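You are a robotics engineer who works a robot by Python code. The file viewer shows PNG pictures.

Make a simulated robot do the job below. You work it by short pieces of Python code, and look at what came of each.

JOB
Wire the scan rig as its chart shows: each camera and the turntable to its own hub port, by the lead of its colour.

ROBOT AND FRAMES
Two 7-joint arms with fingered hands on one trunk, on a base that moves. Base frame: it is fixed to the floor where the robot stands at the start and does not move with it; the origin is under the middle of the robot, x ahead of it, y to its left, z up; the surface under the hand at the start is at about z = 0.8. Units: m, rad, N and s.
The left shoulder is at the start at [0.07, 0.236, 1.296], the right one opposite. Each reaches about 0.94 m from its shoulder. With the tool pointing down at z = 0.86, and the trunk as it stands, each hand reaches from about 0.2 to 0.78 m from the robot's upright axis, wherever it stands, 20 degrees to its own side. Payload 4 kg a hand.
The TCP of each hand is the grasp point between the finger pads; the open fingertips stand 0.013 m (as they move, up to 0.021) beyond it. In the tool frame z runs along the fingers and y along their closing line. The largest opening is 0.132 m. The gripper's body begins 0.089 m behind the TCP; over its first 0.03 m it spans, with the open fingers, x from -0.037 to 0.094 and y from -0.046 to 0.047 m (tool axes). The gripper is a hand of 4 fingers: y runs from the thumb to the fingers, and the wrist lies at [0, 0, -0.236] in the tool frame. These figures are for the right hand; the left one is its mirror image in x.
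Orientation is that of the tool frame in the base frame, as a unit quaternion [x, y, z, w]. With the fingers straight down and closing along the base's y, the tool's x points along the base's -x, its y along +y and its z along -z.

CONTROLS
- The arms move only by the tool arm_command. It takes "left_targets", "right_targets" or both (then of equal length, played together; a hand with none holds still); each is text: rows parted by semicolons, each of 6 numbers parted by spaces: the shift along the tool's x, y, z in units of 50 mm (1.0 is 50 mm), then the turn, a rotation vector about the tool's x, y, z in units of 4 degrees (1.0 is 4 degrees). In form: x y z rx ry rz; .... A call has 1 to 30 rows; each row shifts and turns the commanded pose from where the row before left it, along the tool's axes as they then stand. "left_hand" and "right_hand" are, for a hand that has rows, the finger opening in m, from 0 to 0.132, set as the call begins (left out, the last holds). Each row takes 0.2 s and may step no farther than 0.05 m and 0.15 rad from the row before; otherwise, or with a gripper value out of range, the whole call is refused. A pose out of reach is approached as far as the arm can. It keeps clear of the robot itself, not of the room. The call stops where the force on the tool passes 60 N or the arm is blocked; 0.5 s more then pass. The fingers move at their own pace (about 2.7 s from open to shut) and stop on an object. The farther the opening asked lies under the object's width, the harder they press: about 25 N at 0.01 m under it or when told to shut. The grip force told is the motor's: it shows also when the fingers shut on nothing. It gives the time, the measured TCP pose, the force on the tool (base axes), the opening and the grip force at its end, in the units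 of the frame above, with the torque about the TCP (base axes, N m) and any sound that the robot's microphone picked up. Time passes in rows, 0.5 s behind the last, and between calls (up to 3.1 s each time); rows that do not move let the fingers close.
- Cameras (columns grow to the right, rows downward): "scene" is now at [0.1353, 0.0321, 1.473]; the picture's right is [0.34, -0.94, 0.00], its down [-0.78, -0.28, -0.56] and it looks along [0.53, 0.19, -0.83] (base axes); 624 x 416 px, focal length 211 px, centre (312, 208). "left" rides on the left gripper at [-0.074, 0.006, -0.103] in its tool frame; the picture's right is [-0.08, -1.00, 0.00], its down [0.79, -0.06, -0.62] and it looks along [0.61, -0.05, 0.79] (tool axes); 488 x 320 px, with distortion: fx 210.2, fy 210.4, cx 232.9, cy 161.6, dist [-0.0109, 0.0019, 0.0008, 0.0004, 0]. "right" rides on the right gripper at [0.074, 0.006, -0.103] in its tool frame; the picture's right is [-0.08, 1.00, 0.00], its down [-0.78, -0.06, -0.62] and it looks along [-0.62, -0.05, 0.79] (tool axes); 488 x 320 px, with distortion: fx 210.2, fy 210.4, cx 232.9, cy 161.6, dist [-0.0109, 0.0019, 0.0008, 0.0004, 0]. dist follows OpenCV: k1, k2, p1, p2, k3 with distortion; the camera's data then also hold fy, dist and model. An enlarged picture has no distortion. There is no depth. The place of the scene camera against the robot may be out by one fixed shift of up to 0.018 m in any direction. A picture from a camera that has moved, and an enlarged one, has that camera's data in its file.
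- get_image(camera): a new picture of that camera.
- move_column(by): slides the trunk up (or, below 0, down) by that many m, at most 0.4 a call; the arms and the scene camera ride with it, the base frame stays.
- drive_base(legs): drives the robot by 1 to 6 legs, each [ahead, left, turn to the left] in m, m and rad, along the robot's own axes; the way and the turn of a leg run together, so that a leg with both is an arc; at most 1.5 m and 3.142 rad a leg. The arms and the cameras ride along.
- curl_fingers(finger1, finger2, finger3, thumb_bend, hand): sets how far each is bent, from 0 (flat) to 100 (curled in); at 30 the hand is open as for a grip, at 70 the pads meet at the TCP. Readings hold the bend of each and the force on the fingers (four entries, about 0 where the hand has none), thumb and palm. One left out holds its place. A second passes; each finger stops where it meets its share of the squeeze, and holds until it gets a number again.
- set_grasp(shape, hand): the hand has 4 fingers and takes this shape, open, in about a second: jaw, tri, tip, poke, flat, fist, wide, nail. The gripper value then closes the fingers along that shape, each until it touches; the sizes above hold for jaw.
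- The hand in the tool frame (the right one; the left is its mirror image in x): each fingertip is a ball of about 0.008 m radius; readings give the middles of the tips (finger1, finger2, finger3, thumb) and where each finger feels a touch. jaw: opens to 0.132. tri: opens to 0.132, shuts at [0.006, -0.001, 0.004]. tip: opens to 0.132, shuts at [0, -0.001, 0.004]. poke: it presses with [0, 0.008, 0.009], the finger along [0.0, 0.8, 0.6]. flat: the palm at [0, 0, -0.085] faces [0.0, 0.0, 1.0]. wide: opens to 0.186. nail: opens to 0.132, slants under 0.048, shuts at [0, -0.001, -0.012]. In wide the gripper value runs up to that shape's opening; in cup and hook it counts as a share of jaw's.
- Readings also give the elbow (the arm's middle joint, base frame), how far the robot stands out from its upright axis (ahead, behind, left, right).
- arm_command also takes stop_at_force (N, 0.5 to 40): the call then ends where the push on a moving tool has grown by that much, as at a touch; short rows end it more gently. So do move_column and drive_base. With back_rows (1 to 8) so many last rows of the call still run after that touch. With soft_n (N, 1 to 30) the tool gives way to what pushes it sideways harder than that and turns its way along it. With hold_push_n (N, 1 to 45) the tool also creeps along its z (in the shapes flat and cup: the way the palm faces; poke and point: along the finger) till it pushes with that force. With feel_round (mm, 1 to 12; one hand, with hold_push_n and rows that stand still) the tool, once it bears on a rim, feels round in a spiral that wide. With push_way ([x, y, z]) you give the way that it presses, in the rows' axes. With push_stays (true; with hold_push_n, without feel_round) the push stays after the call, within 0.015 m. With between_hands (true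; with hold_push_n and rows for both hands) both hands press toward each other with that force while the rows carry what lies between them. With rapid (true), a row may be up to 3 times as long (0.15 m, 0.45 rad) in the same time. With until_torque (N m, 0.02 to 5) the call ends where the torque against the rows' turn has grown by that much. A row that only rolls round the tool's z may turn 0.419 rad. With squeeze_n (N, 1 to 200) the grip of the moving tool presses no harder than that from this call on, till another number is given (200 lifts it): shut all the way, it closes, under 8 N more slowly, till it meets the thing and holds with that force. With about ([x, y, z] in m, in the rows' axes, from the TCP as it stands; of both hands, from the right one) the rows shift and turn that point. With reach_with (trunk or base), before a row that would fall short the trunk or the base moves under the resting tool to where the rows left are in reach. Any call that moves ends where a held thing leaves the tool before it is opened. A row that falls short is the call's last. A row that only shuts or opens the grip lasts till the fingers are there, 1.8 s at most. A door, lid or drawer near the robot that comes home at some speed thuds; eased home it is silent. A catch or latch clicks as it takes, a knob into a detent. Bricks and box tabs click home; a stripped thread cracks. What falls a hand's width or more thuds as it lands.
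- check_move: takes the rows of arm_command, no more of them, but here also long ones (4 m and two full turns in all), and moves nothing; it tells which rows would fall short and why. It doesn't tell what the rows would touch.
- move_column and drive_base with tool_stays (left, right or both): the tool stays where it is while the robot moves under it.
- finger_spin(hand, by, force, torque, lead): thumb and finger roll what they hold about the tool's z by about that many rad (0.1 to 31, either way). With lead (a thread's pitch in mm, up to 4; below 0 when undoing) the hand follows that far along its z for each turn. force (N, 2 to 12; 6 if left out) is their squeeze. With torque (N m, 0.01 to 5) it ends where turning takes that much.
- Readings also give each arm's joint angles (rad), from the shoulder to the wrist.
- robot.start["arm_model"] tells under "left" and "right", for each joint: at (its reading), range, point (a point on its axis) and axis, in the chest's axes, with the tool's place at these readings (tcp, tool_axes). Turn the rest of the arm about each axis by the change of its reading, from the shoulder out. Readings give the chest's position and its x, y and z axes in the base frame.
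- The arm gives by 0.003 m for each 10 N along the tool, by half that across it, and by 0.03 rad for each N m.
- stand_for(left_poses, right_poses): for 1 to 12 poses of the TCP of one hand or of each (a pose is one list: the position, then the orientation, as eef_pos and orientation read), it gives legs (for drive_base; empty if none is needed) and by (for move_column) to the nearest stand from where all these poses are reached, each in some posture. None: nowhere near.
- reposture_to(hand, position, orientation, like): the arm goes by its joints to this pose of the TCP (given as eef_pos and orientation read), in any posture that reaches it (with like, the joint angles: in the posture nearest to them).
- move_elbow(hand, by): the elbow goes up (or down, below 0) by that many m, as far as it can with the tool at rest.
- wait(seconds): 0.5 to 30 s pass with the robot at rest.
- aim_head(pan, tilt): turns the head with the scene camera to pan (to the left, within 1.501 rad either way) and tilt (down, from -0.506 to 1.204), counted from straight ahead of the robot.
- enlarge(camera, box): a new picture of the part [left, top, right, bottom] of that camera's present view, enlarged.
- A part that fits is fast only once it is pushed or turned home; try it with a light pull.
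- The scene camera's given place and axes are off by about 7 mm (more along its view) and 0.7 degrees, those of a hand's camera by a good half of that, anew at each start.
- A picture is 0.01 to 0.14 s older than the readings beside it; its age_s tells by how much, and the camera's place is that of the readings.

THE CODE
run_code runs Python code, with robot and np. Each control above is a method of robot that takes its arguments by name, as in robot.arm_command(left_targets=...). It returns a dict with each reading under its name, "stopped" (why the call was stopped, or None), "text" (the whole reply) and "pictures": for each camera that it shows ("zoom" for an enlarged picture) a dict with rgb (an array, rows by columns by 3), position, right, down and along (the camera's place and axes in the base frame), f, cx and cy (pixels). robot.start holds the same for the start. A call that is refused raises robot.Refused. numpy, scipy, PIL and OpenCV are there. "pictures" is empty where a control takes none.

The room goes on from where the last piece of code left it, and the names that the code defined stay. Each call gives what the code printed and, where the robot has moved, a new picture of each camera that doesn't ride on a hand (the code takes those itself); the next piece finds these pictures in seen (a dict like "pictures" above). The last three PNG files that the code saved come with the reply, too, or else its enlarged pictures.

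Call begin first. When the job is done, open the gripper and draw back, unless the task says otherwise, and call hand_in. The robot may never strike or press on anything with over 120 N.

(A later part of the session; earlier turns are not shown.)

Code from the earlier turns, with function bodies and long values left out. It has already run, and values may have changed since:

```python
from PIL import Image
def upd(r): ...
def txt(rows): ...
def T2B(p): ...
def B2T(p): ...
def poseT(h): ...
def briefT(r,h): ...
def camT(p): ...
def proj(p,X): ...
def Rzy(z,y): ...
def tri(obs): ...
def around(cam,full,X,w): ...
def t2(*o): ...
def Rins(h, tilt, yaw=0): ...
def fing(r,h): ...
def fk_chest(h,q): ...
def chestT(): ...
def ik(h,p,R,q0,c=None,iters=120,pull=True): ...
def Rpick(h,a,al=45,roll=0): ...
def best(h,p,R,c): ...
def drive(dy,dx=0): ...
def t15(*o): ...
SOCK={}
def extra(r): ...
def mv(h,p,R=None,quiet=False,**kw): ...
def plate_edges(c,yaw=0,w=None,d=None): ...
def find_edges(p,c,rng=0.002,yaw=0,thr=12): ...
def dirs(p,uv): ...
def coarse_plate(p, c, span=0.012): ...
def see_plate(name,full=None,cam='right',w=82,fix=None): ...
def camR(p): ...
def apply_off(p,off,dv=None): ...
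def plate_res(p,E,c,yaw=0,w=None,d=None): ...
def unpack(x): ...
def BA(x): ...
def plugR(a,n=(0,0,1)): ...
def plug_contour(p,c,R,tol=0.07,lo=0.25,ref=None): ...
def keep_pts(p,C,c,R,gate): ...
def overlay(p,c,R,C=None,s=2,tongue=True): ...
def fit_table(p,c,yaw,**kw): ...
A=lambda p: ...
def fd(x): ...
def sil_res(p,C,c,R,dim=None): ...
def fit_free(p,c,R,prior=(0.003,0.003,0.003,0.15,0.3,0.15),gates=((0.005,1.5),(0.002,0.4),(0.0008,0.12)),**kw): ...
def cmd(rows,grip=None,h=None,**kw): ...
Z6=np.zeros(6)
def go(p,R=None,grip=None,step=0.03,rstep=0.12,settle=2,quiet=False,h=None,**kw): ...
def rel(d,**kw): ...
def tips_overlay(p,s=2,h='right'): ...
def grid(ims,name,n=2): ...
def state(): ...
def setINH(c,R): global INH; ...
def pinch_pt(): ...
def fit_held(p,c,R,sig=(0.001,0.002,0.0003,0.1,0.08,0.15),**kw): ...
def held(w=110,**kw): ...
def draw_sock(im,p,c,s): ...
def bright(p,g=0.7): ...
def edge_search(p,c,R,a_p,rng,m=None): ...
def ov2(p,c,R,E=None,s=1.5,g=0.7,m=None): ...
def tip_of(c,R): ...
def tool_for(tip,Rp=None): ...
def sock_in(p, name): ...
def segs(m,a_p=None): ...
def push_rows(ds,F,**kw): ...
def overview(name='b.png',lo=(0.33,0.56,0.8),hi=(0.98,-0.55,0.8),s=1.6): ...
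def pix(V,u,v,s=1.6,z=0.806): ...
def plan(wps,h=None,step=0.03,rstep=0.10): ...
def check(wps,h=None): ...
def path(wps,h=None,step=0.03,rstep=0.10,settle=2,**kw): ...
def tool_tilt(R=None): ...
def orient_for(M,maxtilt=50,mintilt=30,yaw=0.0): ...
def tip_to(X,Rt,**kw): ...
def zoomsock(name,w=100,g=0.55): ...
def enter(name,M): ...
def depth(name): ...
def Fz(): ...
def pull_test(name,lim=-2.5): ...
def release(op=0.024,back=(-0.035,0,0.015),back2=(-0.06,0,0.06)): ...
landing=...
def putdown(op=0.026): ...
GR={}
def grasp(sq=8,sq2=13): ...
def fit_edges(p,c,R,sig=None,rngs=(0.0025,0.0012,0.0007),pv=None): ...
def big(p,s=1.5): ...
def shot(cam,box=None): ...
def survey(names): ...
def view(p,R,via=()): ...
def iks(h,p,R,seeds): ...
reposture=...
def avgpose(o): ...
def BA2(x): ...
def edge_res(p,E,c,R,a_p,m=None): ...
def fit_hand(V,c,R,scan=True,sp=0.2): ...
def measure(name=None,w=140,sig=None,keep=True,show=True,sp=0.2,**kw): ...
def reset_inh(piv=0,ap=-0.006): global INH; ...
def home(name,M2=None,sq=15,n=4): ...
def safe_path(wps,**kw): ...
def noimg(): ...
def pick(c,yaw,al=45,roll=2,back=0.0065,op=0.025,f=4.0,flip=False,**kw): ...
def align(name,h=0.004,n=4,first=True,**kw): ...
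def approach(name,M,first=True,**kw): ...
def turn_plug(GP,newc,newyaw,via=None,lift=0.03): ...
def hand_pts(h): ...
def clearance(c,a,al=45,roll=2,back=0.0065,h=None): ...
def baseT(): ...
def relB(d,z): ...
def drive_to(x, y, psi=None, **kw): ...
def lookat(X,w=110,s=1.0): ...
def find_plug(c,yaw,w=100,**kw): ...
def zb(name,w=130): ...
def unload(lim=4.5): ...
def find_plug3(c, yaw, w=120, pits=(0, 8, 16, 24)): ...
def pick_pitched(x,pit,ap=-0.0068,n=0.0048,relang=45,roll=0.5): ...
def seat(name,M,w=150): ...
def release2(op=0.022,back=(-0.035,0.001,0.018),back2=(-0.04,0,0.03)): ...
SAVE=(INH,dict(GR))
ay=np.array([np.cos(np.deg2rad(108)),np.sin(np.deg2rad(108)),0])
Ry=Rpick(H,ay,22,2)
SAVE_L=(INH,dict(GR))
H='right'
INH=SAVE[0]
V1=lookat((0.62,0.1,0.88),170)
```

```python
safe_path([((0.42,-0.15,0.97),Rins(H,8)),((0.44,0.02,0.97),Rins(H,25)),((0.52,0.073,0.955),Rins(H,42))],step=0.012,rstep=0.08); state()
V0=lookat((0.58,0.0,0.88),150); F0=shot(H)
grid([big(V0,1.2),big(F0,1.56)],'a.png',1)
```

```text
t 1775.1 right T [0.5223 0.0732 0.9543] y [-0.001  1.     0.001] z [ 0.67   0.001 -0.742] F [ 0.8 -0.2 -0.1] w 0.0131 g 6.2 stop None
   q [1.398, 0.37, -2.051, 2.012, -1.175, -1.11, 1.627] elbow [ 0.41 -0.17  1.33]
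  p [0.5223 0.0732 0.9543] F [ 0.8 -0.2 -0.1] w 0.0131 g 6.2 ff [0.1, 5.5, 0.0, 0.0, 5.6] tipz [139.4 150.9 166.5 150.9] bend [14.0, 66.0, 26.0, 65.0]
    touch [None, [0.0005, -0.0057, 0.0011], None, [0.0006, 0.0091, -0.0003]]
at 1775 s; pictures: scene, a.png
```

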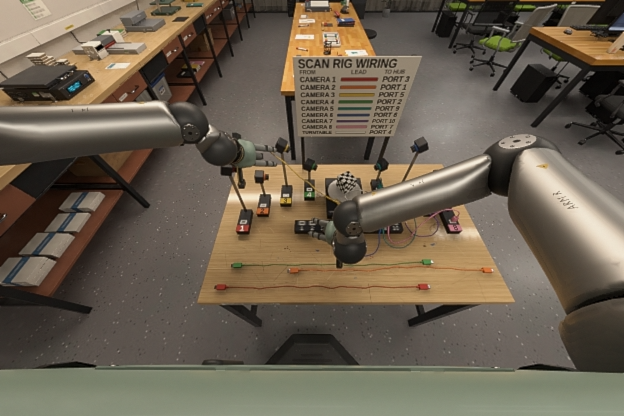

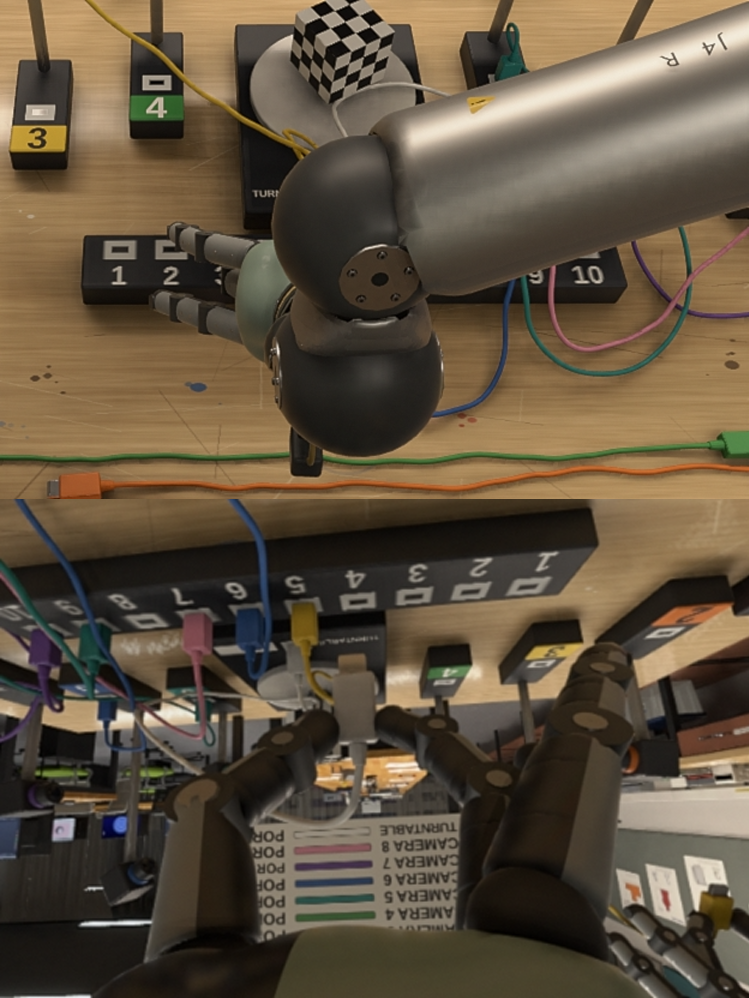

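```python
safe_path([((0.585,0.073,0.915),Rins(H,45)),((0.603,0.073,0.902),Rins(H,45))],step=0.01,stop_at_force=4); state()
M=measure('p4',sp=0.1); i0=M['im']; F0=M['full']
M=approach('p4',M,first=True)
grid([i0,big(F0),M['im'],big(M['full'])],'a.png',2)
```

```text
t 1779.7 right T [0.602  0.0743 0.9002] y [ 0.003  1.    -0.009] z [ 0.704 -0.008 -0.71 ] F [ 0.2 -0.1 -0.9] w 0.0131 g 5.9 stop None
   q [1.401, 0.319, -2.231, 1.707, -0.6, -1.007, 1.173] elbow [ 0.41 -0.16  1.33]
  p [0.602  0.0743 0.9002] F [ 0.2 -0.1 -0.9] w 0.0131 g 5.9 ff [0.0, 5.5, 0.1, 0.0, 5.5] tipz [ 83.7  96.8 112.6  97.1] bend [14.0, 66.0, 26.0, 66.0]
    touch [None, [0.0005, -0.0057, 0.0015], None, [-0.0001, 0.0086, 0.0001]]
  pinch [-8.6 -1.   5. ] pivot [ 1. -3.  0.] tilt [ 1.6 -4.4  1. ] inl 17/19 m3.5 tip-sock [-5.3  0.4 33.6] (plate n0 off [0. 0. 0.])
  p [0.605  0.0726 0.8773] F [-0.3  0.6 -0.6] w 0.0131 g 6.2 ff [0.0, 5.7, 0.0, 0.0, 5.7] tipz [60.6 74.4 92.1 74.2] bend [14.0, 66.0, 26.0, 65.0]
    touch [None, [0.0003, -0.0056, 0.0005], None, [-0.0003, 0.0085, -0.0002]]
  pinch [-8.5 -0.9  5. ] pivot [ 2. -3.  1.] tilt [2.5 0.2 0.8] inl 17/19 m1.3 tip-sock [-0.  -1.8 12.9] (plate n49 off [ 0.5  0.6 -1.5])
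  pinch [-8.5 -0.8  4.8] pivot [ 2. -3.  1.] tilt [2.2 0.4 0.1] inl 18/19 m24.7 tip-sock [-0.3  0.4  3.7] (plate n52 off [ 1.5 -0.7 -0.4])
  tool tilt 49.2
at 1783 s; pictures: scene, a.png
```

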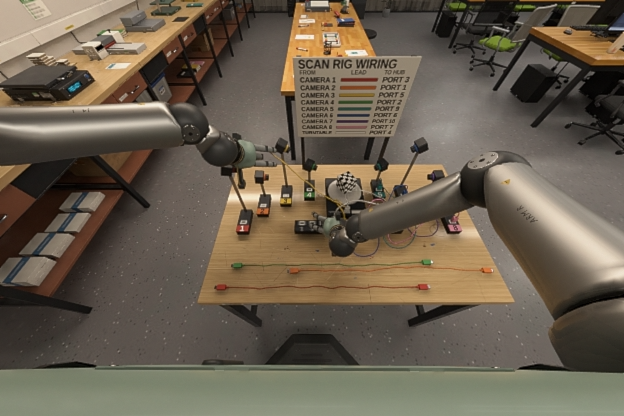

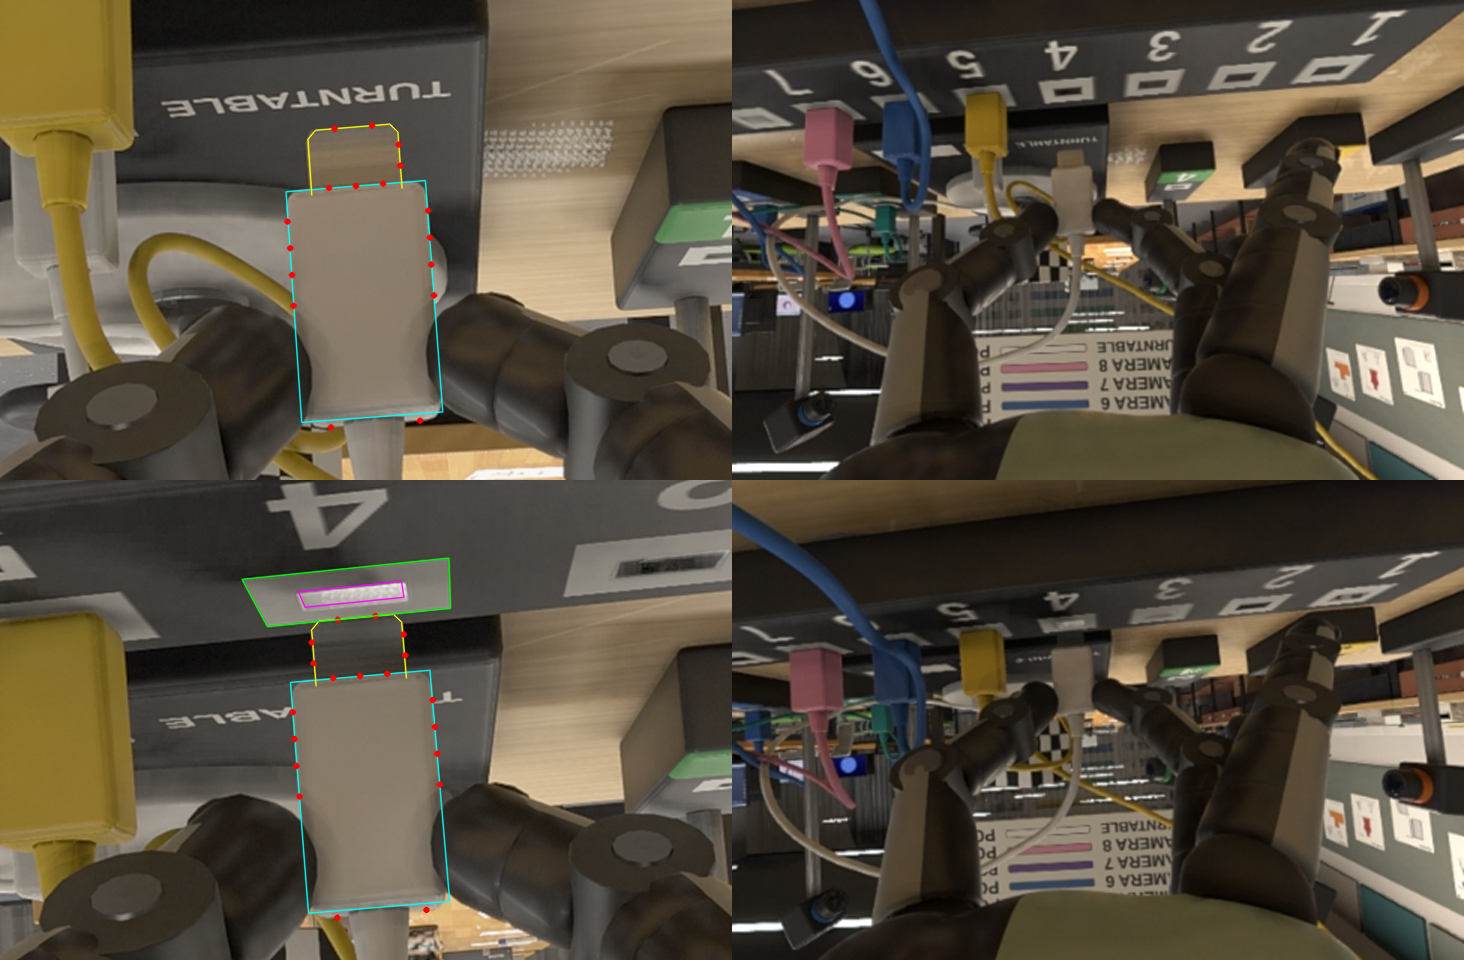

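```python
ok=seat('p4',M,w=190)
if ok:
    a0=np.array(Image.open('a.png')); release2()
    Fh=shot(H); Va=around(H,Fh,SOCK['p5']+[0,0,0.012],140)
    Image.fromarray(np.vstack([a0,np.hstack([big(Fh)[:480],big(bright(Va,0.6))[:480]])])).save('a.png')
```

```text
!! stopped in row 8 (right hand): the force on the tool changed by as much as was asked; the commanded pose now lies on the row's line, as far along as the tool got
  p [0.6045 0.0724 0.8646] F [ 0.5 -0.2  0.7] w 0.0133 g 7.7 ff [0.0, 7.8, 0.1, 0.0, 7.5] tipz [49.2 61.9 80.4 61.2] bend [14.0, 67.0, 26.0, 65.0]
    touch [None, [0.0004, -0.0067, 0.0003], None, [0.0002, 0.0082, -0.0001]]
  pinch [-8.  -1.1  4.9] pivot [ 1. -3. -1.] tilt [ 1.8  0.3 -1.3] inl 12/13 m0.0 tip-sock [-1.  -0.2 -1.7] (plate n44 off [1.1 0.  0.9])
  plumb [0.3 0.9 0. ]
  p [0.6043 0.0729 0.8588] F [-1.8  1.1 11.5] w 0.0137 g 15.1 ff [0.0, 15.5, 0.0, 0.0, 14.8] tipz [43.5 56.1 75.  56. ] bend [14.0, 67.0, 26.0, 66.0]
    touch [None, [0.0004, -0.0054, 0.0011], None, [-0.0012, 0.0059, 0.0]]
  !! heard: snap
  p [0.606  0.0726 0.856 ] F [-0.5 -0.5 15.7] w 0.0138 g 15.0 ff [0.0, 15.3, 0.0, 0.0, 15.8] tipz [40.8 52.2 72.2 53.1] bend [14.0, 67.0, 26.0, 66.0]
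    touch [None, [-0.0005, -0.0046, -0.0016], None, [-0.0001, 0.0065, 0.0006]]
  p [0.606  0.0726 0.8561] F [-0.1 -0.3 13.7] w 0.0138 g 15.2 ff [0.0, 15.4, 0.0, 0.0, 15.5] tipz [40.9 52.3 72.2 53.3] bend [14.0, 67.0, 26.0, 66.0]
    touch [None, [0.0002, -0.0054, -0.0002], None, [0.0006, 0.0066, 0.0001]]
snap True
  p [0.6057 0.0727 0.8553] F [1.1 0.1 4.4] w 0.0138 g 15.2 ff [0.0, 14.9, 0.0, 0.0, 14.0] tipz [40.  51.5 71.3 52.5] bend [14.0, 67.0, 26.0, 65.0]
    touch [None, [-0.0006, -0.0051, 0.0003], None, [-0.001, 0.0066, 0.0002]]
  p [0.6052 0.0718 0.8555] F [-0.6  0.3 -0.2] w 0.0221 g 0.2 ff [0.0, 0.1, 0.1, 0.1, 0.0] tipz [47.1 51.8 81.5 52.6] bend [1.0, 63.0, 2.0, 63.0]
  p [0.5687 0.0724 0.8735] F [ 0.  -0.2  0.1] w 0.0221 g 0.1 ff [0.0, 0.0, 0.0, 0.0, 0.0] tipz [65.1 69.8 99.5 70.8] bend [2.0, 63.0, 1.0, 63.0]
  p [0.5292 0.0725 0.9046] F [0.4 0.5 0.5] w 0.0221 g 0.1 ff [0.1, 0.0, 0.1, 0.0, 0.0] tipz [ 96.2 100.9 130.6 101.9] bend [2.0, 63.0, 1.0, 63.0]
at 1804 s; pictures: scene, a.png
```

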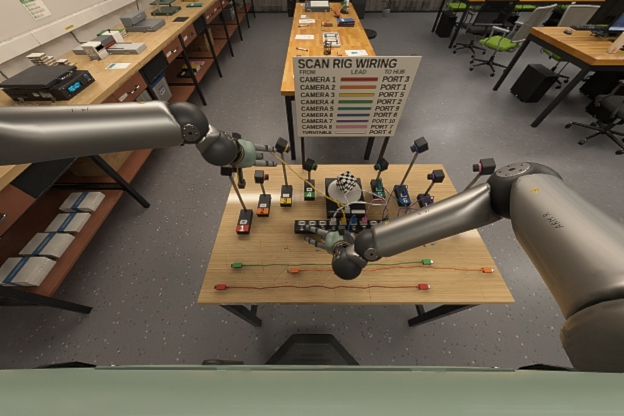

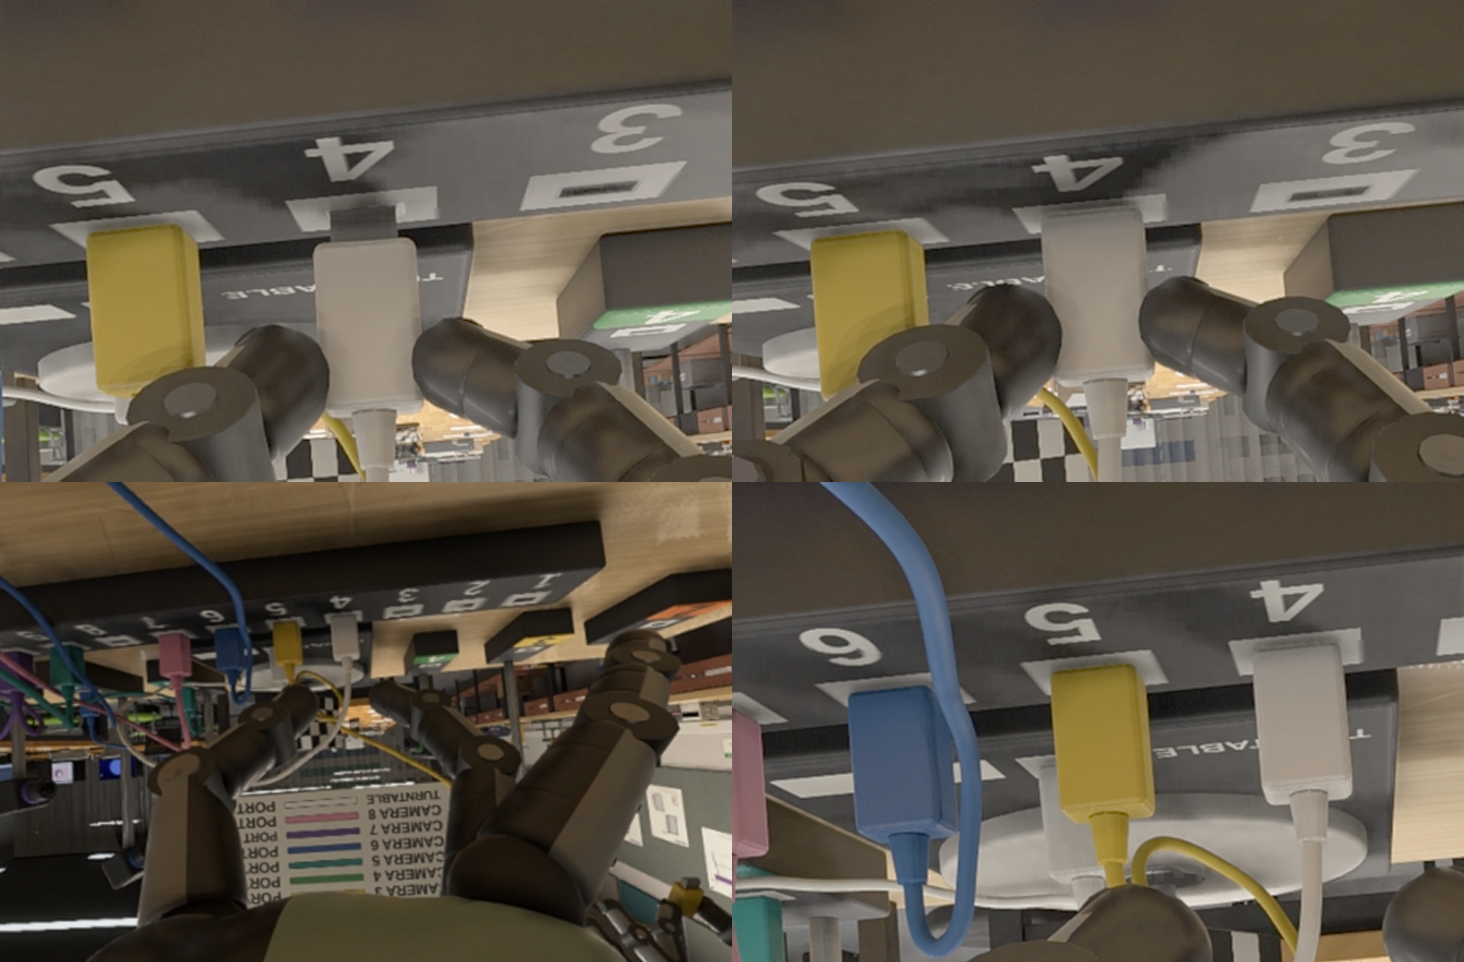

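```python
safe_path([((0.47,0.05,0.97),Rins(H,30))],step=0.012,stop_at_force=4)
safe_path([((0.42,-0.15,1.05),Rins(H,10)),((0.45,-0.35,1.12),Rins(H,10))])
OV=overview(); noimg()
```

```text
t 1807.8 right T [0.4707 0.0513 0.9684] y [0.004 1.    0.   ] z [ 0.503 -0.002 -0.864] F [-0.1  0.2 -0.7] w 0.0222 g 0.0 stop None
   q [-0.045, -0.021, -0.161, 2.152, -1.419, -1.676, -0.026] elbow [ 0.1  -0.06  1.05]
right hand would fall short: row 2, 3, 4 (row 2: joint 6 at its end (1 is at the shoulder); short by 0.055 m and 0.087 rad; another posture of the arm reaches the last pose; with reach_with the robot looks for a place from which the rows are in reach)
right fingertips at the last pose, as now bent (base frame): [[0.475, -0.128, 
Traceback (most recent call last):
  File "code198", line 2, in <module>
    safe_path([((0.42,-0.15,1.05),Rins(H,10)),((0.45,-0.35,1.12),Rins(H,10))])
    ~~~~~~~~~^^^^^^^^^^^^^^^^^^^^^^^^^^^^^^^^^^^^^^^^^^^^^^^^^^^^^^^^^^^^^^^^^
  File "code78", line 6, in safe_path
    if 'fall short' in r['text']: print(r['text'][:330]); raise RuntimeError('out of reach')
                                                          ^^^^^^^^^^^^^^^^^^^^^^^^^^^^^^^^^^
RuntimeError: out of reach
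at 1808 s; pictures: scene
```

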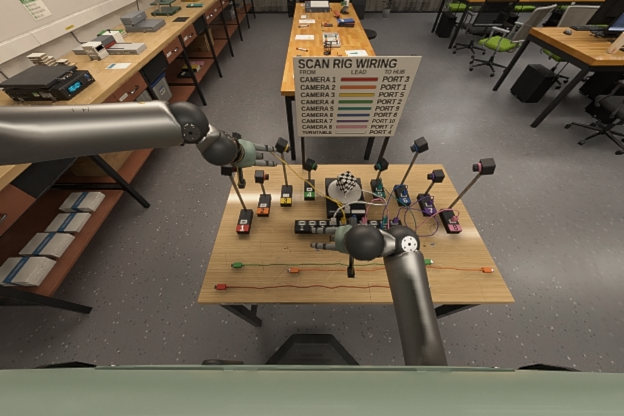

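```python
safe_path([((0.50,-0.05,1.03),Rins(H,35))],step=0.015)
r=upd(robot.move_elbow(hand='right',by=0.33)); print(r['text'][:200]); print(r['right_joint angles'],B2T(r['right_elbow']),poseT(H)[0])
safe_path([((0.47,-0.2,1.08),Rins(H,20)),((0.47,-0.32,1.12),Rins(H,15))])
OV=overview(); noimg()
```

```text
t 1811.0 right T [ 0.4991 -0.0488  1.0298] y [-0.002  1.     0.005] z [ 0.569  0.005 -0.822] F [-0.1 -0.2  0.9] w 0.0222 g 0.0 stop None
   q [-0.157, -0.122, 0.119, 2.344, -0.627, -1.569, -1.115] elbow [ 0.06 -0.04  1.05]
time: 1813.9
left_eef_pos: [0.5805, 0.5313, 1.0995]
left_orientation: [0.916, 0.121, 0.379, -0.047]
left_wrist_force: [0.3, -0.8, -0.2]
left_wrist_torque: [0.0, 0.02, -0.01]
left_width: 0.0122
left_gr
[0.239, 0.639, -0.894, 2.311, 1.407, -1.639, -1.934] [ 0.1706 -0.2629  1.1166] [ 0.4991 -0.0504  1.029 ]
right hand would fall short: row 2, 3, 4 (row 2: joint 6 at its end (1 is at the shoulder); short by 0.027 m and 0.052 rad; another posture of the arm reaches the last pose; with reach_with the robot looks for a place from which the rows are in reach)
right fingertips at the last pose, as now bent (base frame): [[0.486, -0.093, 
Traceback (most recent call last):
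  File "code199", line 3, in <module>
    safe_path([((0.47,-0.2,1.08),Rins(H,20)),((0.47,-0.32,1.12),Rins(H,15))])
    ~~~~~~~~~^^^^^^^^^^^^^^^^^^^^^^^^^^^^^^^^^^^^^^^^^^^^^^^^^^^^^^^^^^^^^^^^
  File "code78", line 6, in safe_path
    if 'fall short' in r['text']: print(r['text'][:330]); raise RuntimeError('out of reach')
                                                          ^^^^^^^^^^^^^^^^^^^^^^^^^^^^^^^^^^
RuntimeError: out of reach
at 1814 s; pictures: scene
```

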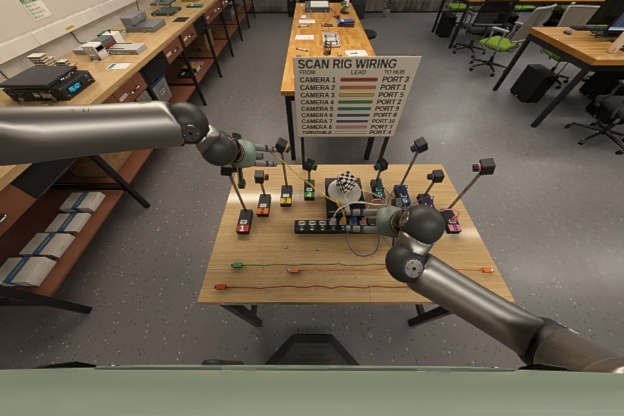

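```python
safe_path([((0.53,-0.12,1.15),Rins(H,55)),((0.55,-0.15,1.27),Rins(H,70))],step=0.02)
reposture('right',(0.52,-0.15,1.27),Rins(H,40),[2.3,1.1,-2.0,2.3,-1.2,-0.2,1.1])
safe_path([((0.50,-0.28,1.16),Rins(H,25))])
OV=overview(); noimg()
```

```text
right hand would fall short: row 3, 4 (row 3: joint 4, 5 at its end (1 is at the shoulder); short by 0.041 m and 0.087 rad; the last pose is in reach with the trunk moved by -0.15 m; with reach_with the robot looks for a place from which the rows are in reach)
right fingertips at the last pose, as now bent (base frame): [[0.525,
Traceback (most recent call last):
  File "code200", line 1, in <module>
    safe_path([((0.53,-0.12,1.15),Rins(H,55)),((0.55,-0.15,1.27),Rins(H,70))],step=0.02)
    ~~~~~~~~~^^^^^^^^^^^^^^^^^^^^^^^^^^^^^^^^^^^^^^^^^^^^^^^^^^^^^^^^^^^^^^^^^^^^^^^^^^^
  File "code78", line 6, in safe_path
    if 'fall short' in r['text']: print(r['text'][:330]); raise RuntimeError('out of reach')
                                                          ^^^^^^^^^^^^^^^^^^^^^^^^^^^^^^^^^^
RuntimeError: out of reach
at 1814 s; pictures: scene
```

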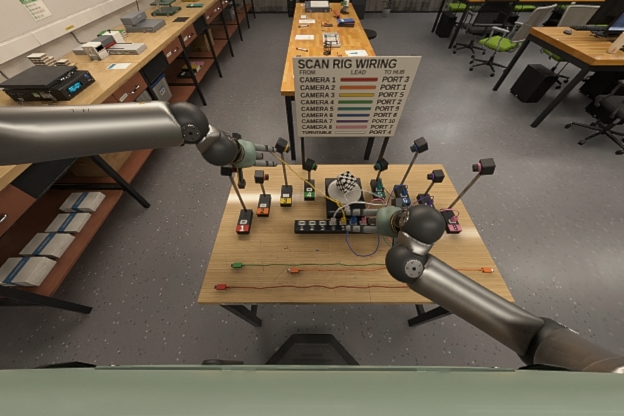

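```python
def reach(wps,h=None):
    h=h or H; r=robot.check_move(**{h+'_targets':txt(plan(wps,h,step=0.12,rstep=0.35))}); return 'fall short' not in r['text']
for p,t in (((0.60,-0.12,1.24),55),((0.62,-0.12,1.22),65),((0.58,-0.10,1.20),50),((0.60,-0.10,1.18),60)):
    ok=reach([((0.54,-0.08,1.10),Rins(H,45)),(p,Rins(H,t))]); print(p,t,ok)
    if ok: break
if ok:
    safe_path([((0.54,-0.08,1.10),Rins(H,45)),(p,Rins(H,t))],step=0.02)
    reposture('right',(0.56,-0.12,1.26),Rins(H,45),[2.3,1.1,-2.0,2.2,-1.1,-0.3,1.1])
    safe_path([((0.50,-0.28,1.16),Rins(H,25))])
OV=overview(); noimg()
```

```text
(0.6, -0.12, 1.24) 55 True
t 1817.4 right T [ 0.5999 -0.12    1.2406] y [-0.     1.    -0.001] z [ 0.82  -0.    -0.573] F [-0.2 -0.5 -0.4] w 0.0222 g 0.1 stop None
   q [0.415, 0.464, -0.351, 2.34, 1.136, -1.772, -2.154] elbow [ 0.24 -0.22  1.12]
t 1822.6 right T [ 0.5598 -0.1201  1.2597] y [-0.006  1.     0.002] z [ 0.709  0.006 -0.706] F [-0.3 -0.1 -0.3] w 0.0222 g 0.1 stop None
   q [2.285, 1.134, -1.993, 2.384, -1.236, -0.372, 1.19]
t 1825.2 right T [ 0.4977 -0.2805  1.1622] y [0.002 1.    0.003] z [ 0.424  0.002 -0.906] F [ 0.2 -0.3 -0.2] w 0.0222 g 0.1 stop None
   q [2.187, 1.532, -2.007, 2.15, -1.347, -0.136, 0.604] elbow [ 0.12 -0.42  1.41]
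at 1825 s; pictures: scene, b.png, a.png
```

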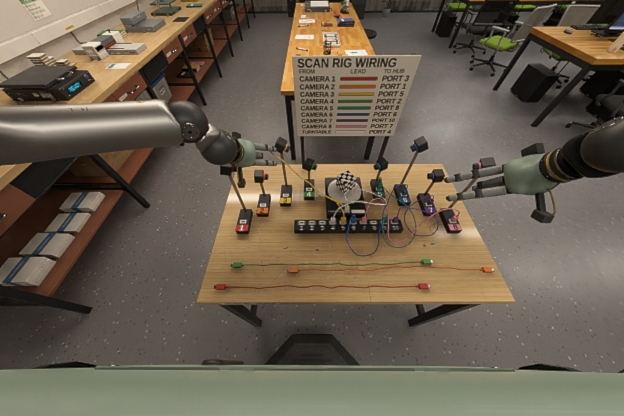

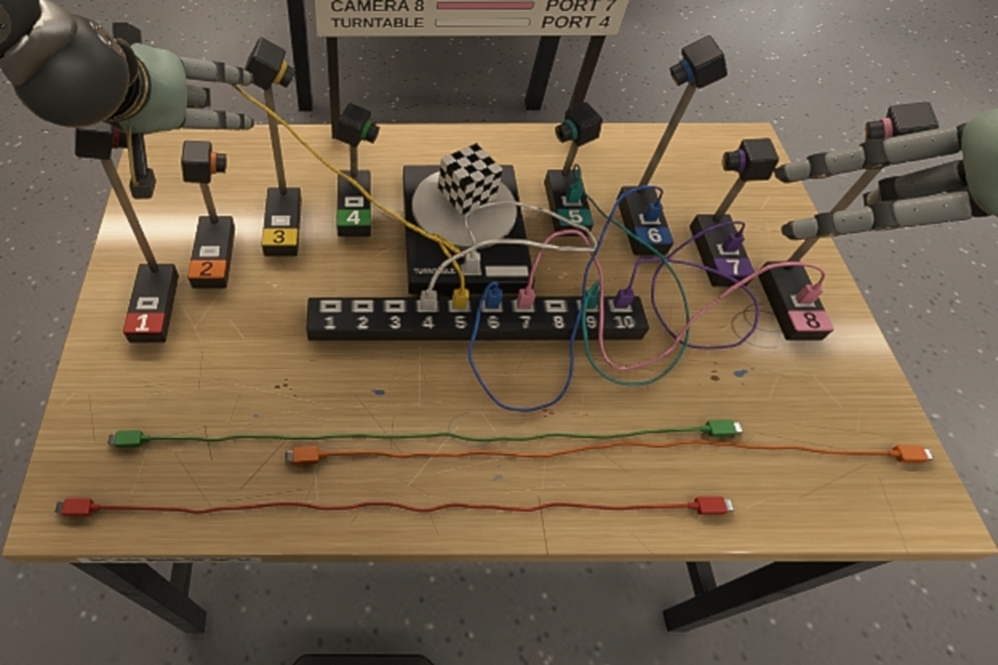

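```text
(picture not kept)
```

```python
drive_to(0.01,0.03,psi=0.0,tool_stays='left')
H='left'; INH=SAVE_L[0]; GR.update(SAVE_L[1]); state()
safe_path([((0.60,0.37,1.08),Rins(H,25)),((0.55,0.38,0.97),Rpick(H,ay,10,2))],step=0.012,rstep=0.08)
safe_path([((0.535,0.37,0.88),Ry),((0.535,0.365,0.835),Ry)],step=0.01,rstep=0.08,stop_at_force=4); state()
rel([0,0,-0.016],step=0.001,settle=0,stop_at_force=2.5,quiet=True); state()
cmd([Z6]*5,grip=0.026); rel([0,0,0.04],step=0.008,quiet=True)
Fh=shot(H); V1=lookat((0.62,0.2,0.86),150); grid([big(V1,1.2),big(Fh,1.56)],'a.png',1)
```

```text
base (array([0.0068, 0.0274]), -0.0010000000000000009) None [0.722, 0.288, 0.601, 0.652]
  p [0.7004 0.3629 1.0983] F [-0.7  0.2 -0.9] w 0.0122 g 6.3 ff [0.1, 6.7, 0.1, 0.1, 6.6] tipz [279.3 293.6 311.8 295.2] bend [26.0, 66.0, 26.0, 66.0]
    touch [None, [0.0004, -0.0068, -0.0014], None, [-0.0008, 0.0078, 0.0008]]
t 1834.6 left T [0.5515 0.3781 0.9728] y [-0.951 -0.309  0.034] z [-0.085  0.153 -0.985] F [ 0.4 -0.2  0.3] w 0.0123 g 5.6 stop None
   q [1.681, 0.702, -2.131, 1.487, -1.257, 0.072, -0.48] elbow [0.36 0.47 1.41]
t 1840.8 left T [0.5329 0.3649 0.8355] y [-0.949 -0.314  0.036] z [-0.151  0.35  -0.924] F [-0.   0.3 -0.7] w 0.0126 g 5.9 stop None
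   q [1.393, 0.389, -2.248, 1.143, -1.189, 0.005, -0.419] elbow [0.4  0.37 1.31]
  p [0.5329 0.3649 0.8355] F [-0.   0.3 -0.7] w 0.0126 g 5.9 ff [0.0, 6.1, 0.1, 0.0, 6.0] tipz [43.2 30.2 26.3 30.4] bend [26.0, 66.0, 26.0, 66.0]
    touch [None, [-0.0005, -0.0049, -0.0001], None, [-0.0002, 0.007, -0.0006]]
  p [0.5323 0.3658 0.8173] F [0.3 0.3 0.3] w 0.0131 g 5.7 ff [0.0, 6.2, 0.0, 0.0, 6.2] tipz [25.  12.9  8.1 13. ] bend [26.0, 66.0, 26.0, 66.0]
    touch [None, [0.0004, -0.0059, -0.0001], None, [0.0, 0.0072, 0.0003]]
at 1848 s; pictures: scene, a.png
```

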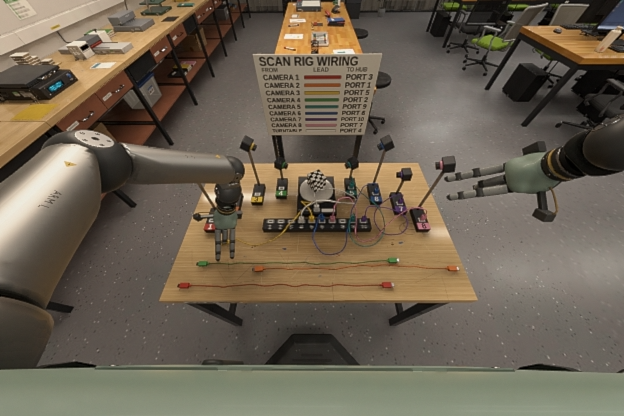

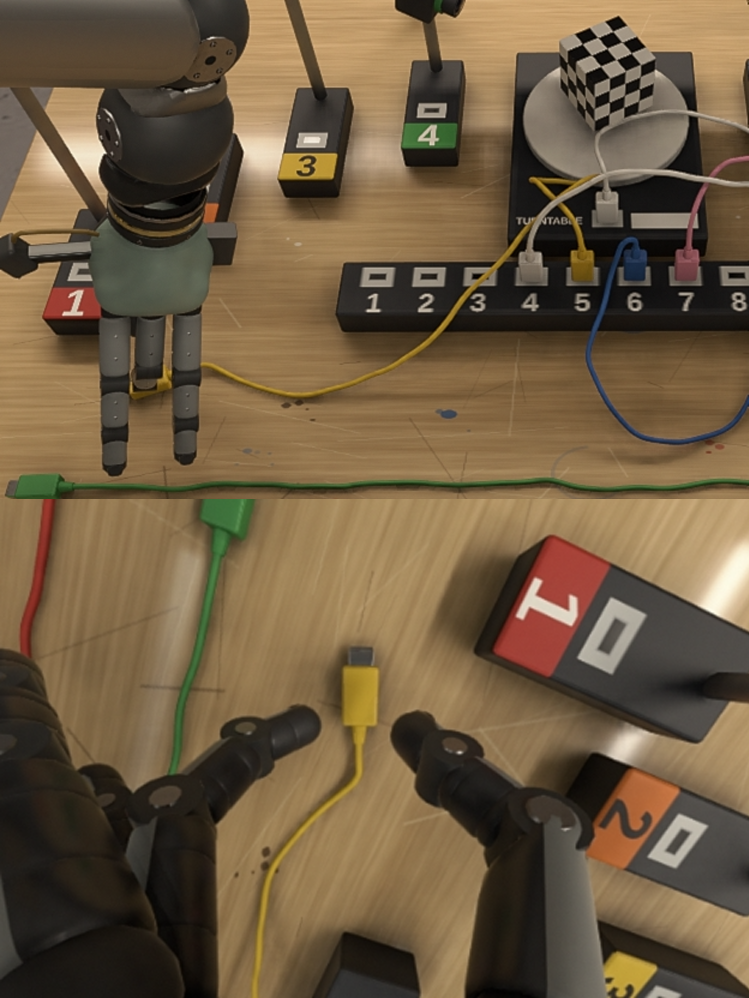

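```python
safe_path([((0.50,0.42,1.05),Rins(H,5)),(relB((0.50,0.46),1.16),Rins(H,25))])
drive_to(0.01,0.10,psi=0.0)
H='right'
safe_path([((0.47,-0.27,1.03),Rpick(H,[0,-1,0],0,0)),((0.455,-0.262,0.89),Rpick(H,[0,-1,0],0,5))],step=0.02)
Fh=shot(H); c,Rp,V,K,rms=find_plug([0.455,-0.268],np.deg2rad(-88),w=100); a=Rp.apply([1,0,0]); print(c,np.rad2deg(np.arctan2(a[1],a[0])),rms,len(K))
grid([ov2(V,c,Rp,K),landing(Fh,c,Rp,al=0,roll=5,back=0.002)],'a.png',1)
```

```text
t 1853.4 left T [0.5087 0.486  1.1583] y [-0.001 -1.     0.002] z [ 0.425 -0.002 -0.905] F [-0.4 -0.4  0.1] w 0.0246 g 0.1 stop None
   q [1.922, 1.534, -1.738, 2.073, -1.344, -0.124, 0.525] elbow [0.12 0.61 1.4 ]
base (array([0.0122, 0.1067]), 0.0010000000000000009) None [0.528, 0.288, 0.654, 0.648]
t 1861.1 right T [ 0.453  -0.2639  0.8898] y [-0.996 -0.001  0.084] z [-0.084 -0.002 -0.996] F [-0.4 -0.2  0.4] w 0.0222 g 0.0 stop None
   q [1.494, 0.991, -2.105, 1.71, -1.044, -0.07, -0.873] elbow [ 0.29 -0.41  1.36]
[ 0.4552 -0.2712  0.806 ] -88.92932828881187 0.06962931073516057 22
at 1861 s; pictures: scene, a.png
```

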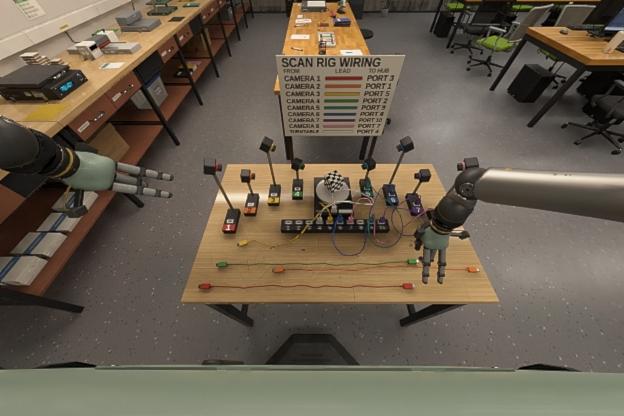

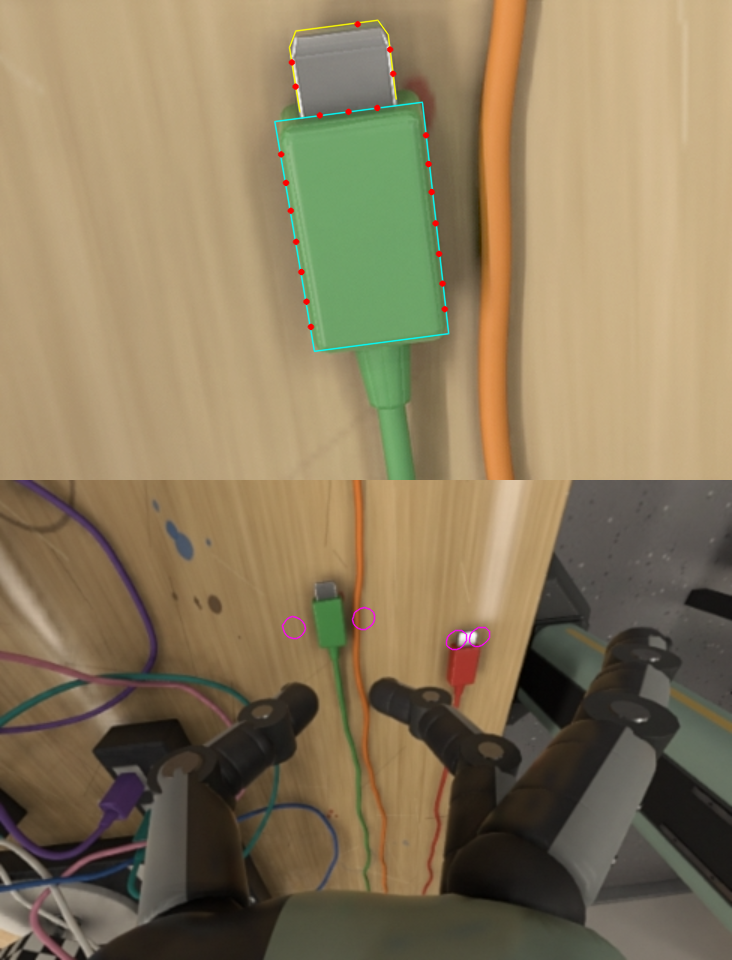

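```python
GP=pick(c,np.deg2rad(-89),al=0,roll=4,back=0.002,op=0.024)
turn_plug(GP,[0.490,-0.283],np.deg2rad(-88),lift=0.012)
safe_path([((0.485,-0.27,0.91),Rpick(H,[0,-1,0],10,1))])
drive_to(0.01,0.28,psi=0.0,tool_stays='right')
safe_path([((0.488,-0.262,0.90),Rpick(H,[0,-1,0],44,1))])
Fh=shot(H); c,Rp,V,K,rms=find_plug([0.490,-0.283],np.deg2rad(-88),w=100); a=Rp.apply([1,0,0]); print(c,np.rad2deg(np.arctan2(a[1],a[0])),rms,len(K))
grid([ov2(V,c,Rp,K),landing(Fh,c,Rp)],'a.png',1)
```

```text
plug [ 0.4552 -0.2705  0.806 ] yaw -88.9
  !! stopped in row 8 (right hand): the force on the tool changed by as much as was asked; the commanded pose now lies on the row's line, as far along as the tool got
  p [ 0.4585 -0.2673  0.8148] F [-0.   0.3  1. ] w 0.023 g 0.1 ff [0.0, 0.1, 0.0, 0.0, 0.9] tipz [33.3 10.6 32.3  9.1] bend [2.0, 63.0, 1.0, 63.0]
    touch [None, None, None, [-0.0008, -0.0036, 0.0107]]
  p [ 0.4581 -0.267   0.815 ] F [-0.6  0.3  2.7] w 0.0124 g 7.0 ff [0.0, 7.0, 0.6, 0.1, 7.0] tipz [15.7  9.4 16.9 10.5] bend [26.0, 65.0, 25.0, 67.0]
    touch [None, [0.0005, -0.0055, -0.0014], [0.0008, -0.0002, 0.0067], [0.0004, 0.0077, 0.0007]]
t 1872.0 right T [ 0.4604 -0.2692  0.828 ] y [-0.997 -0.022  0.069] z [-0.069 -0.006 -0.998] F [ 0.9  0.1 -0.1] w 0.0118 g 7.0 stop None
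   q [1.354, 0.916, -2.11, 1.555, -0.913, -0.084, -0.956] elbow [ 0.31 -0.39  1.33]
  p [ 0.4604 -0.2692  0.828 ] F [ 0.9  0.1 -0.1] w 0.0118 g 7.0 ff [0.0, 7.8, 0.0, 0.0, 7.8] tipz [29.1 22.4 29.6 23.5] bend [26.0, 65.0, 27.0, 67.0]
    touch [None, [0.0002, -0.0068, -0.0023], None, [0.0005, 0.006, 0.001]]
t 1873.3 right T [ 0.4894 -0.2791  0.8182] y [-0.997 -0.039  0.063] z [-0.063 -0.004 -0.998] F [0.5 0.8 0.7] w 0.0118 g 7.3 stop None
   q [1.335, 0.853, -2.105, 1.414, -0.899, -0.019, -1.025] elbow [ 0.32 -0.38  1.32]
  p [ 0.4894 -0.2791  0.8182] F [0.5 0.8 0.7] w 0.0118 g 7.3 ff [0.1, 7.8, 0.0, 0.0, 7.8] tipz [18.8 12.5 19.4 13.8] bend [26.0, 65.0, 27.0, 67.0]
    touch [None, [-0.0001, -0.0061, -0.0011], None, [0.0002, 0.0072, 0.0009]]
  !! stopped in row 6 (right hand): the force on the tool changed by as much as was asked; the commanded pose now lies on the row's line, as far along as the tool got
t 1880.1 right T [ 0.4852 -0.2719  0.9096] y [-1.    -0.001  0.021] z [-0.021 -0.169 -0.985] F [-0.4  1.1  0.4] w 0.0262 g 0.0 stop None
   q [1.515, 0.908, -2.065, 1.709, -1.176, -0.209, -0.771] elbow [ 0.32 -0.39  1.37]
base (array([0.0115, 0.2749]), 0.0050000000000000044) None [0.541, 0.288, 0.652, 0.626]
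t 1886.2 right T [ 0.4876 -0.2631  0.8989] y [-1.     0.004  0.025] z [-0.02  -0.692 -0.722] F [ 0.1 -0.2  0. ] w 0.0262 g 0.0 stop None
   q [1.429, 0.749, -2.243, 1.408, -1.361, -0.538, -0.719] elbow [ 0.35 -0.17  1.33]
[ 0.4881 -0.281   0.806 ] -87.48873758601947 0.1405794052046685 25
at 1886 s; pictures: scene, a.png
```

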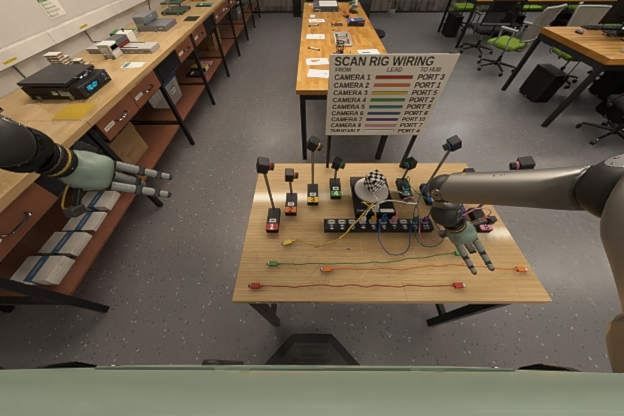

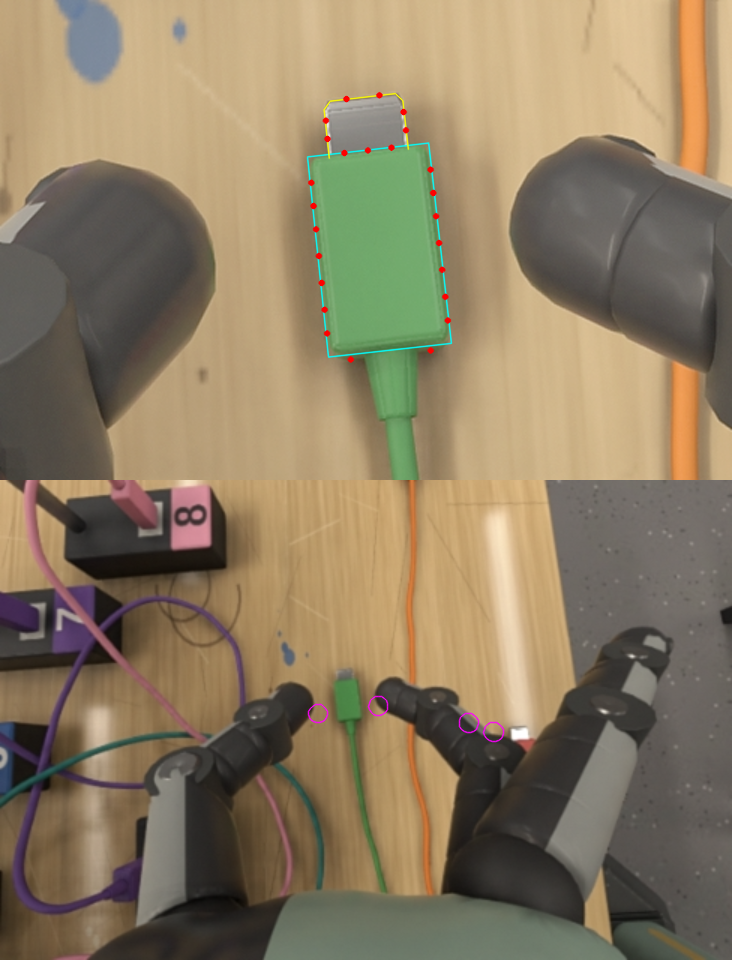

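```python
GP=pick(c,np.deg2rad(-87.5),al=45,roll=1.0,op=0.024,f=4.5)
M=grasp(); grid([M['im']],'a.png',1)
```

```text
plug [ 0.4881 -0.281   0.806 ] yaw -87.4
  !! stopped in row 9 (right hand): the force on the tool changed by as much as was asked; the commanded pose now lies on the row's line, as far along as the tool got
  p [ 0.488  -0.2715  0.8142] F [ 0.5 -0.1  2. ] w 0.0243 g 0.0 ff [0.1, 0.0, 0.5, 0.1, 1.8] tipz [40.3  9.6  5.9 11.2] bend [0.0, 63.0, 1.0, 62.0]
    touch [None, None, [-0.0049, -0.0004, 0.0054], [-0.0055, -0.0031, 0.0112]]
  pinch before closing [-5.4  0.1  4.7] rms 0.07
  p [ 0.4873 -0.2697  0.8146] F [-1.   0.8  4.2] w 0.0159 g 7.9 ff [0.0, 6.7, 4.1, 0.1, 6.8] tipz [32.6 10.6  4.7 12. ] bend [16.0, 67.0, 8.0, 65.0]
    touch [None, [0.0002, -0.0059, -0.0003], [-0.0038, -0.0013, 0.0031], [-0.0012, 0.0065, -0.0007]]
  p [ 0.4876 -0.2711  0.8345] F [0.3 1.  0. ] w 0.0157 g 5.8 ff [0.0, 4.7, 0.0, 0.1, 4.7] tipz [52.5 30.3 17.1 30.8] bend [14.0, 67.0, 24.0, 65.0]
    touch [None, [-0.0009, -0.0058, -0.0005], None, [0.0012, 0.0065, -0.0008]]
  pinch [-5.9 -1.5  6.2] pivot [-1. -1.  1.] tilt [-72.  -69.   72.5] inl 17/17 m1.6
  rel. table [-0.8 -1.2  1.1]
at 1900 s; pictures: scene, a.png
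```

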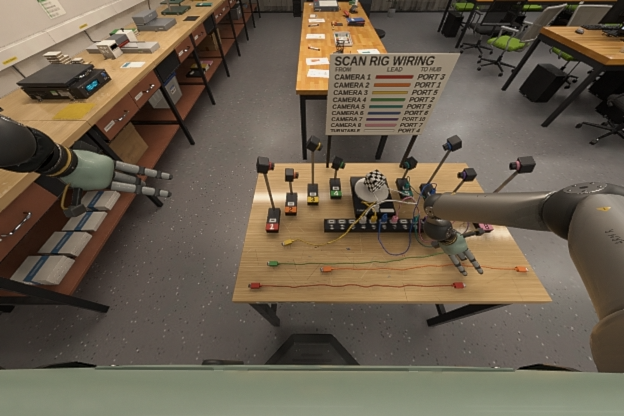

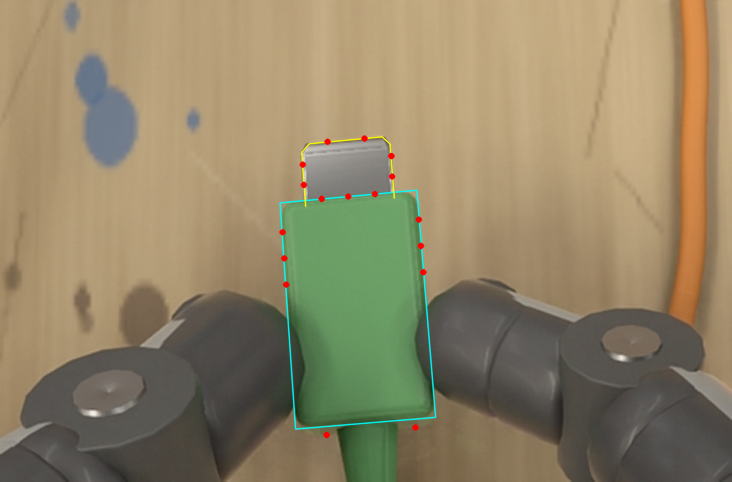

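```python
safe_path([((0.47,-0.26,0.92),poseT(H)[1]),((0.43,-0.17,1.05),Rpick(H,[-0.3,-0.95,0],10,0)),((0.46,0.02,1.15),Rins(H,15)),((0.50,0.16,1.18),Rins(H,25))],step=0.015,rstep=0.08); state()
drive_to(0.015,0.42,psi=0.0,tool_stays='right')
safe_path([((0.60,0.20,1.12),Rins(H,38)),((0.72,0.17,1.0),Rins(H,46))],step=0.012,rstep=0.08); state()
V0=lookat((0.64,0.24,0.88),170); F0=shot(H)
grid([big(V0,1.2),big(F0,1.56)],'a.png',1)
```

```text
t 1909.7 right T [0.5008 0.1604 1.1813] y [0.    1.    0.003] z [ 0.424  0.002 -0.906] F [ 0.4  0.4 -1. ] w 0.0157 g 5.6 stop None
   q [2.192, 0.52, -1.979, 2.293, -1.227, -0.087, 1.73] elbow [ 0.34 -0.1   1.56]
  p [0.5008 0.1604 1.1813] F [ 0.4  0.4 -1. ] w 0.0157 g 5.6 ff [0.0, 4.6, 0.1, 0.0, 4.7] tipz [371.9 375.9 388.1 378. ] bend [14.0, 67.0, 25.0, 65.0]
    touch [None, [0.0006, -0.0063, -0.0015], None, [0.0001, 0.0063, -0.0003]]
base (array([0.0133, 0.425 ]), -0.0050000000000000044) None [0.527, 0.288, 0.652, 0.591]
t 1919.4 right T [0.7211 0.1701 1.0011] y [-0.004  1.    -0.002] z [ 0.722  0.002 -0.692] F [-0.8  0.4 -0.4] w 0.0157 g 6.5 stop None
   q [1.595, 0.754, -2.166, 1.665, -0.394, -0.625, 0.679] elbow [ 0.35 -0.03  1.38]
  p [0.7211 0.1701 1.0011] F [-0.8  0.4 -0.4] w 0.0157 g 6.5 ff [0.0, 4.8, 0.0, 0.0, 4.7] tipz [184.2 196.8 215.  198.9] bend [14.0, 67.0, 25.0, 65.0]
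    touch [None, [0.0003, -0.0062, -0.0008], None, [0.0017, 0.0063, -0.0003]]
at 1919 s; pictures: scene, a.png
```

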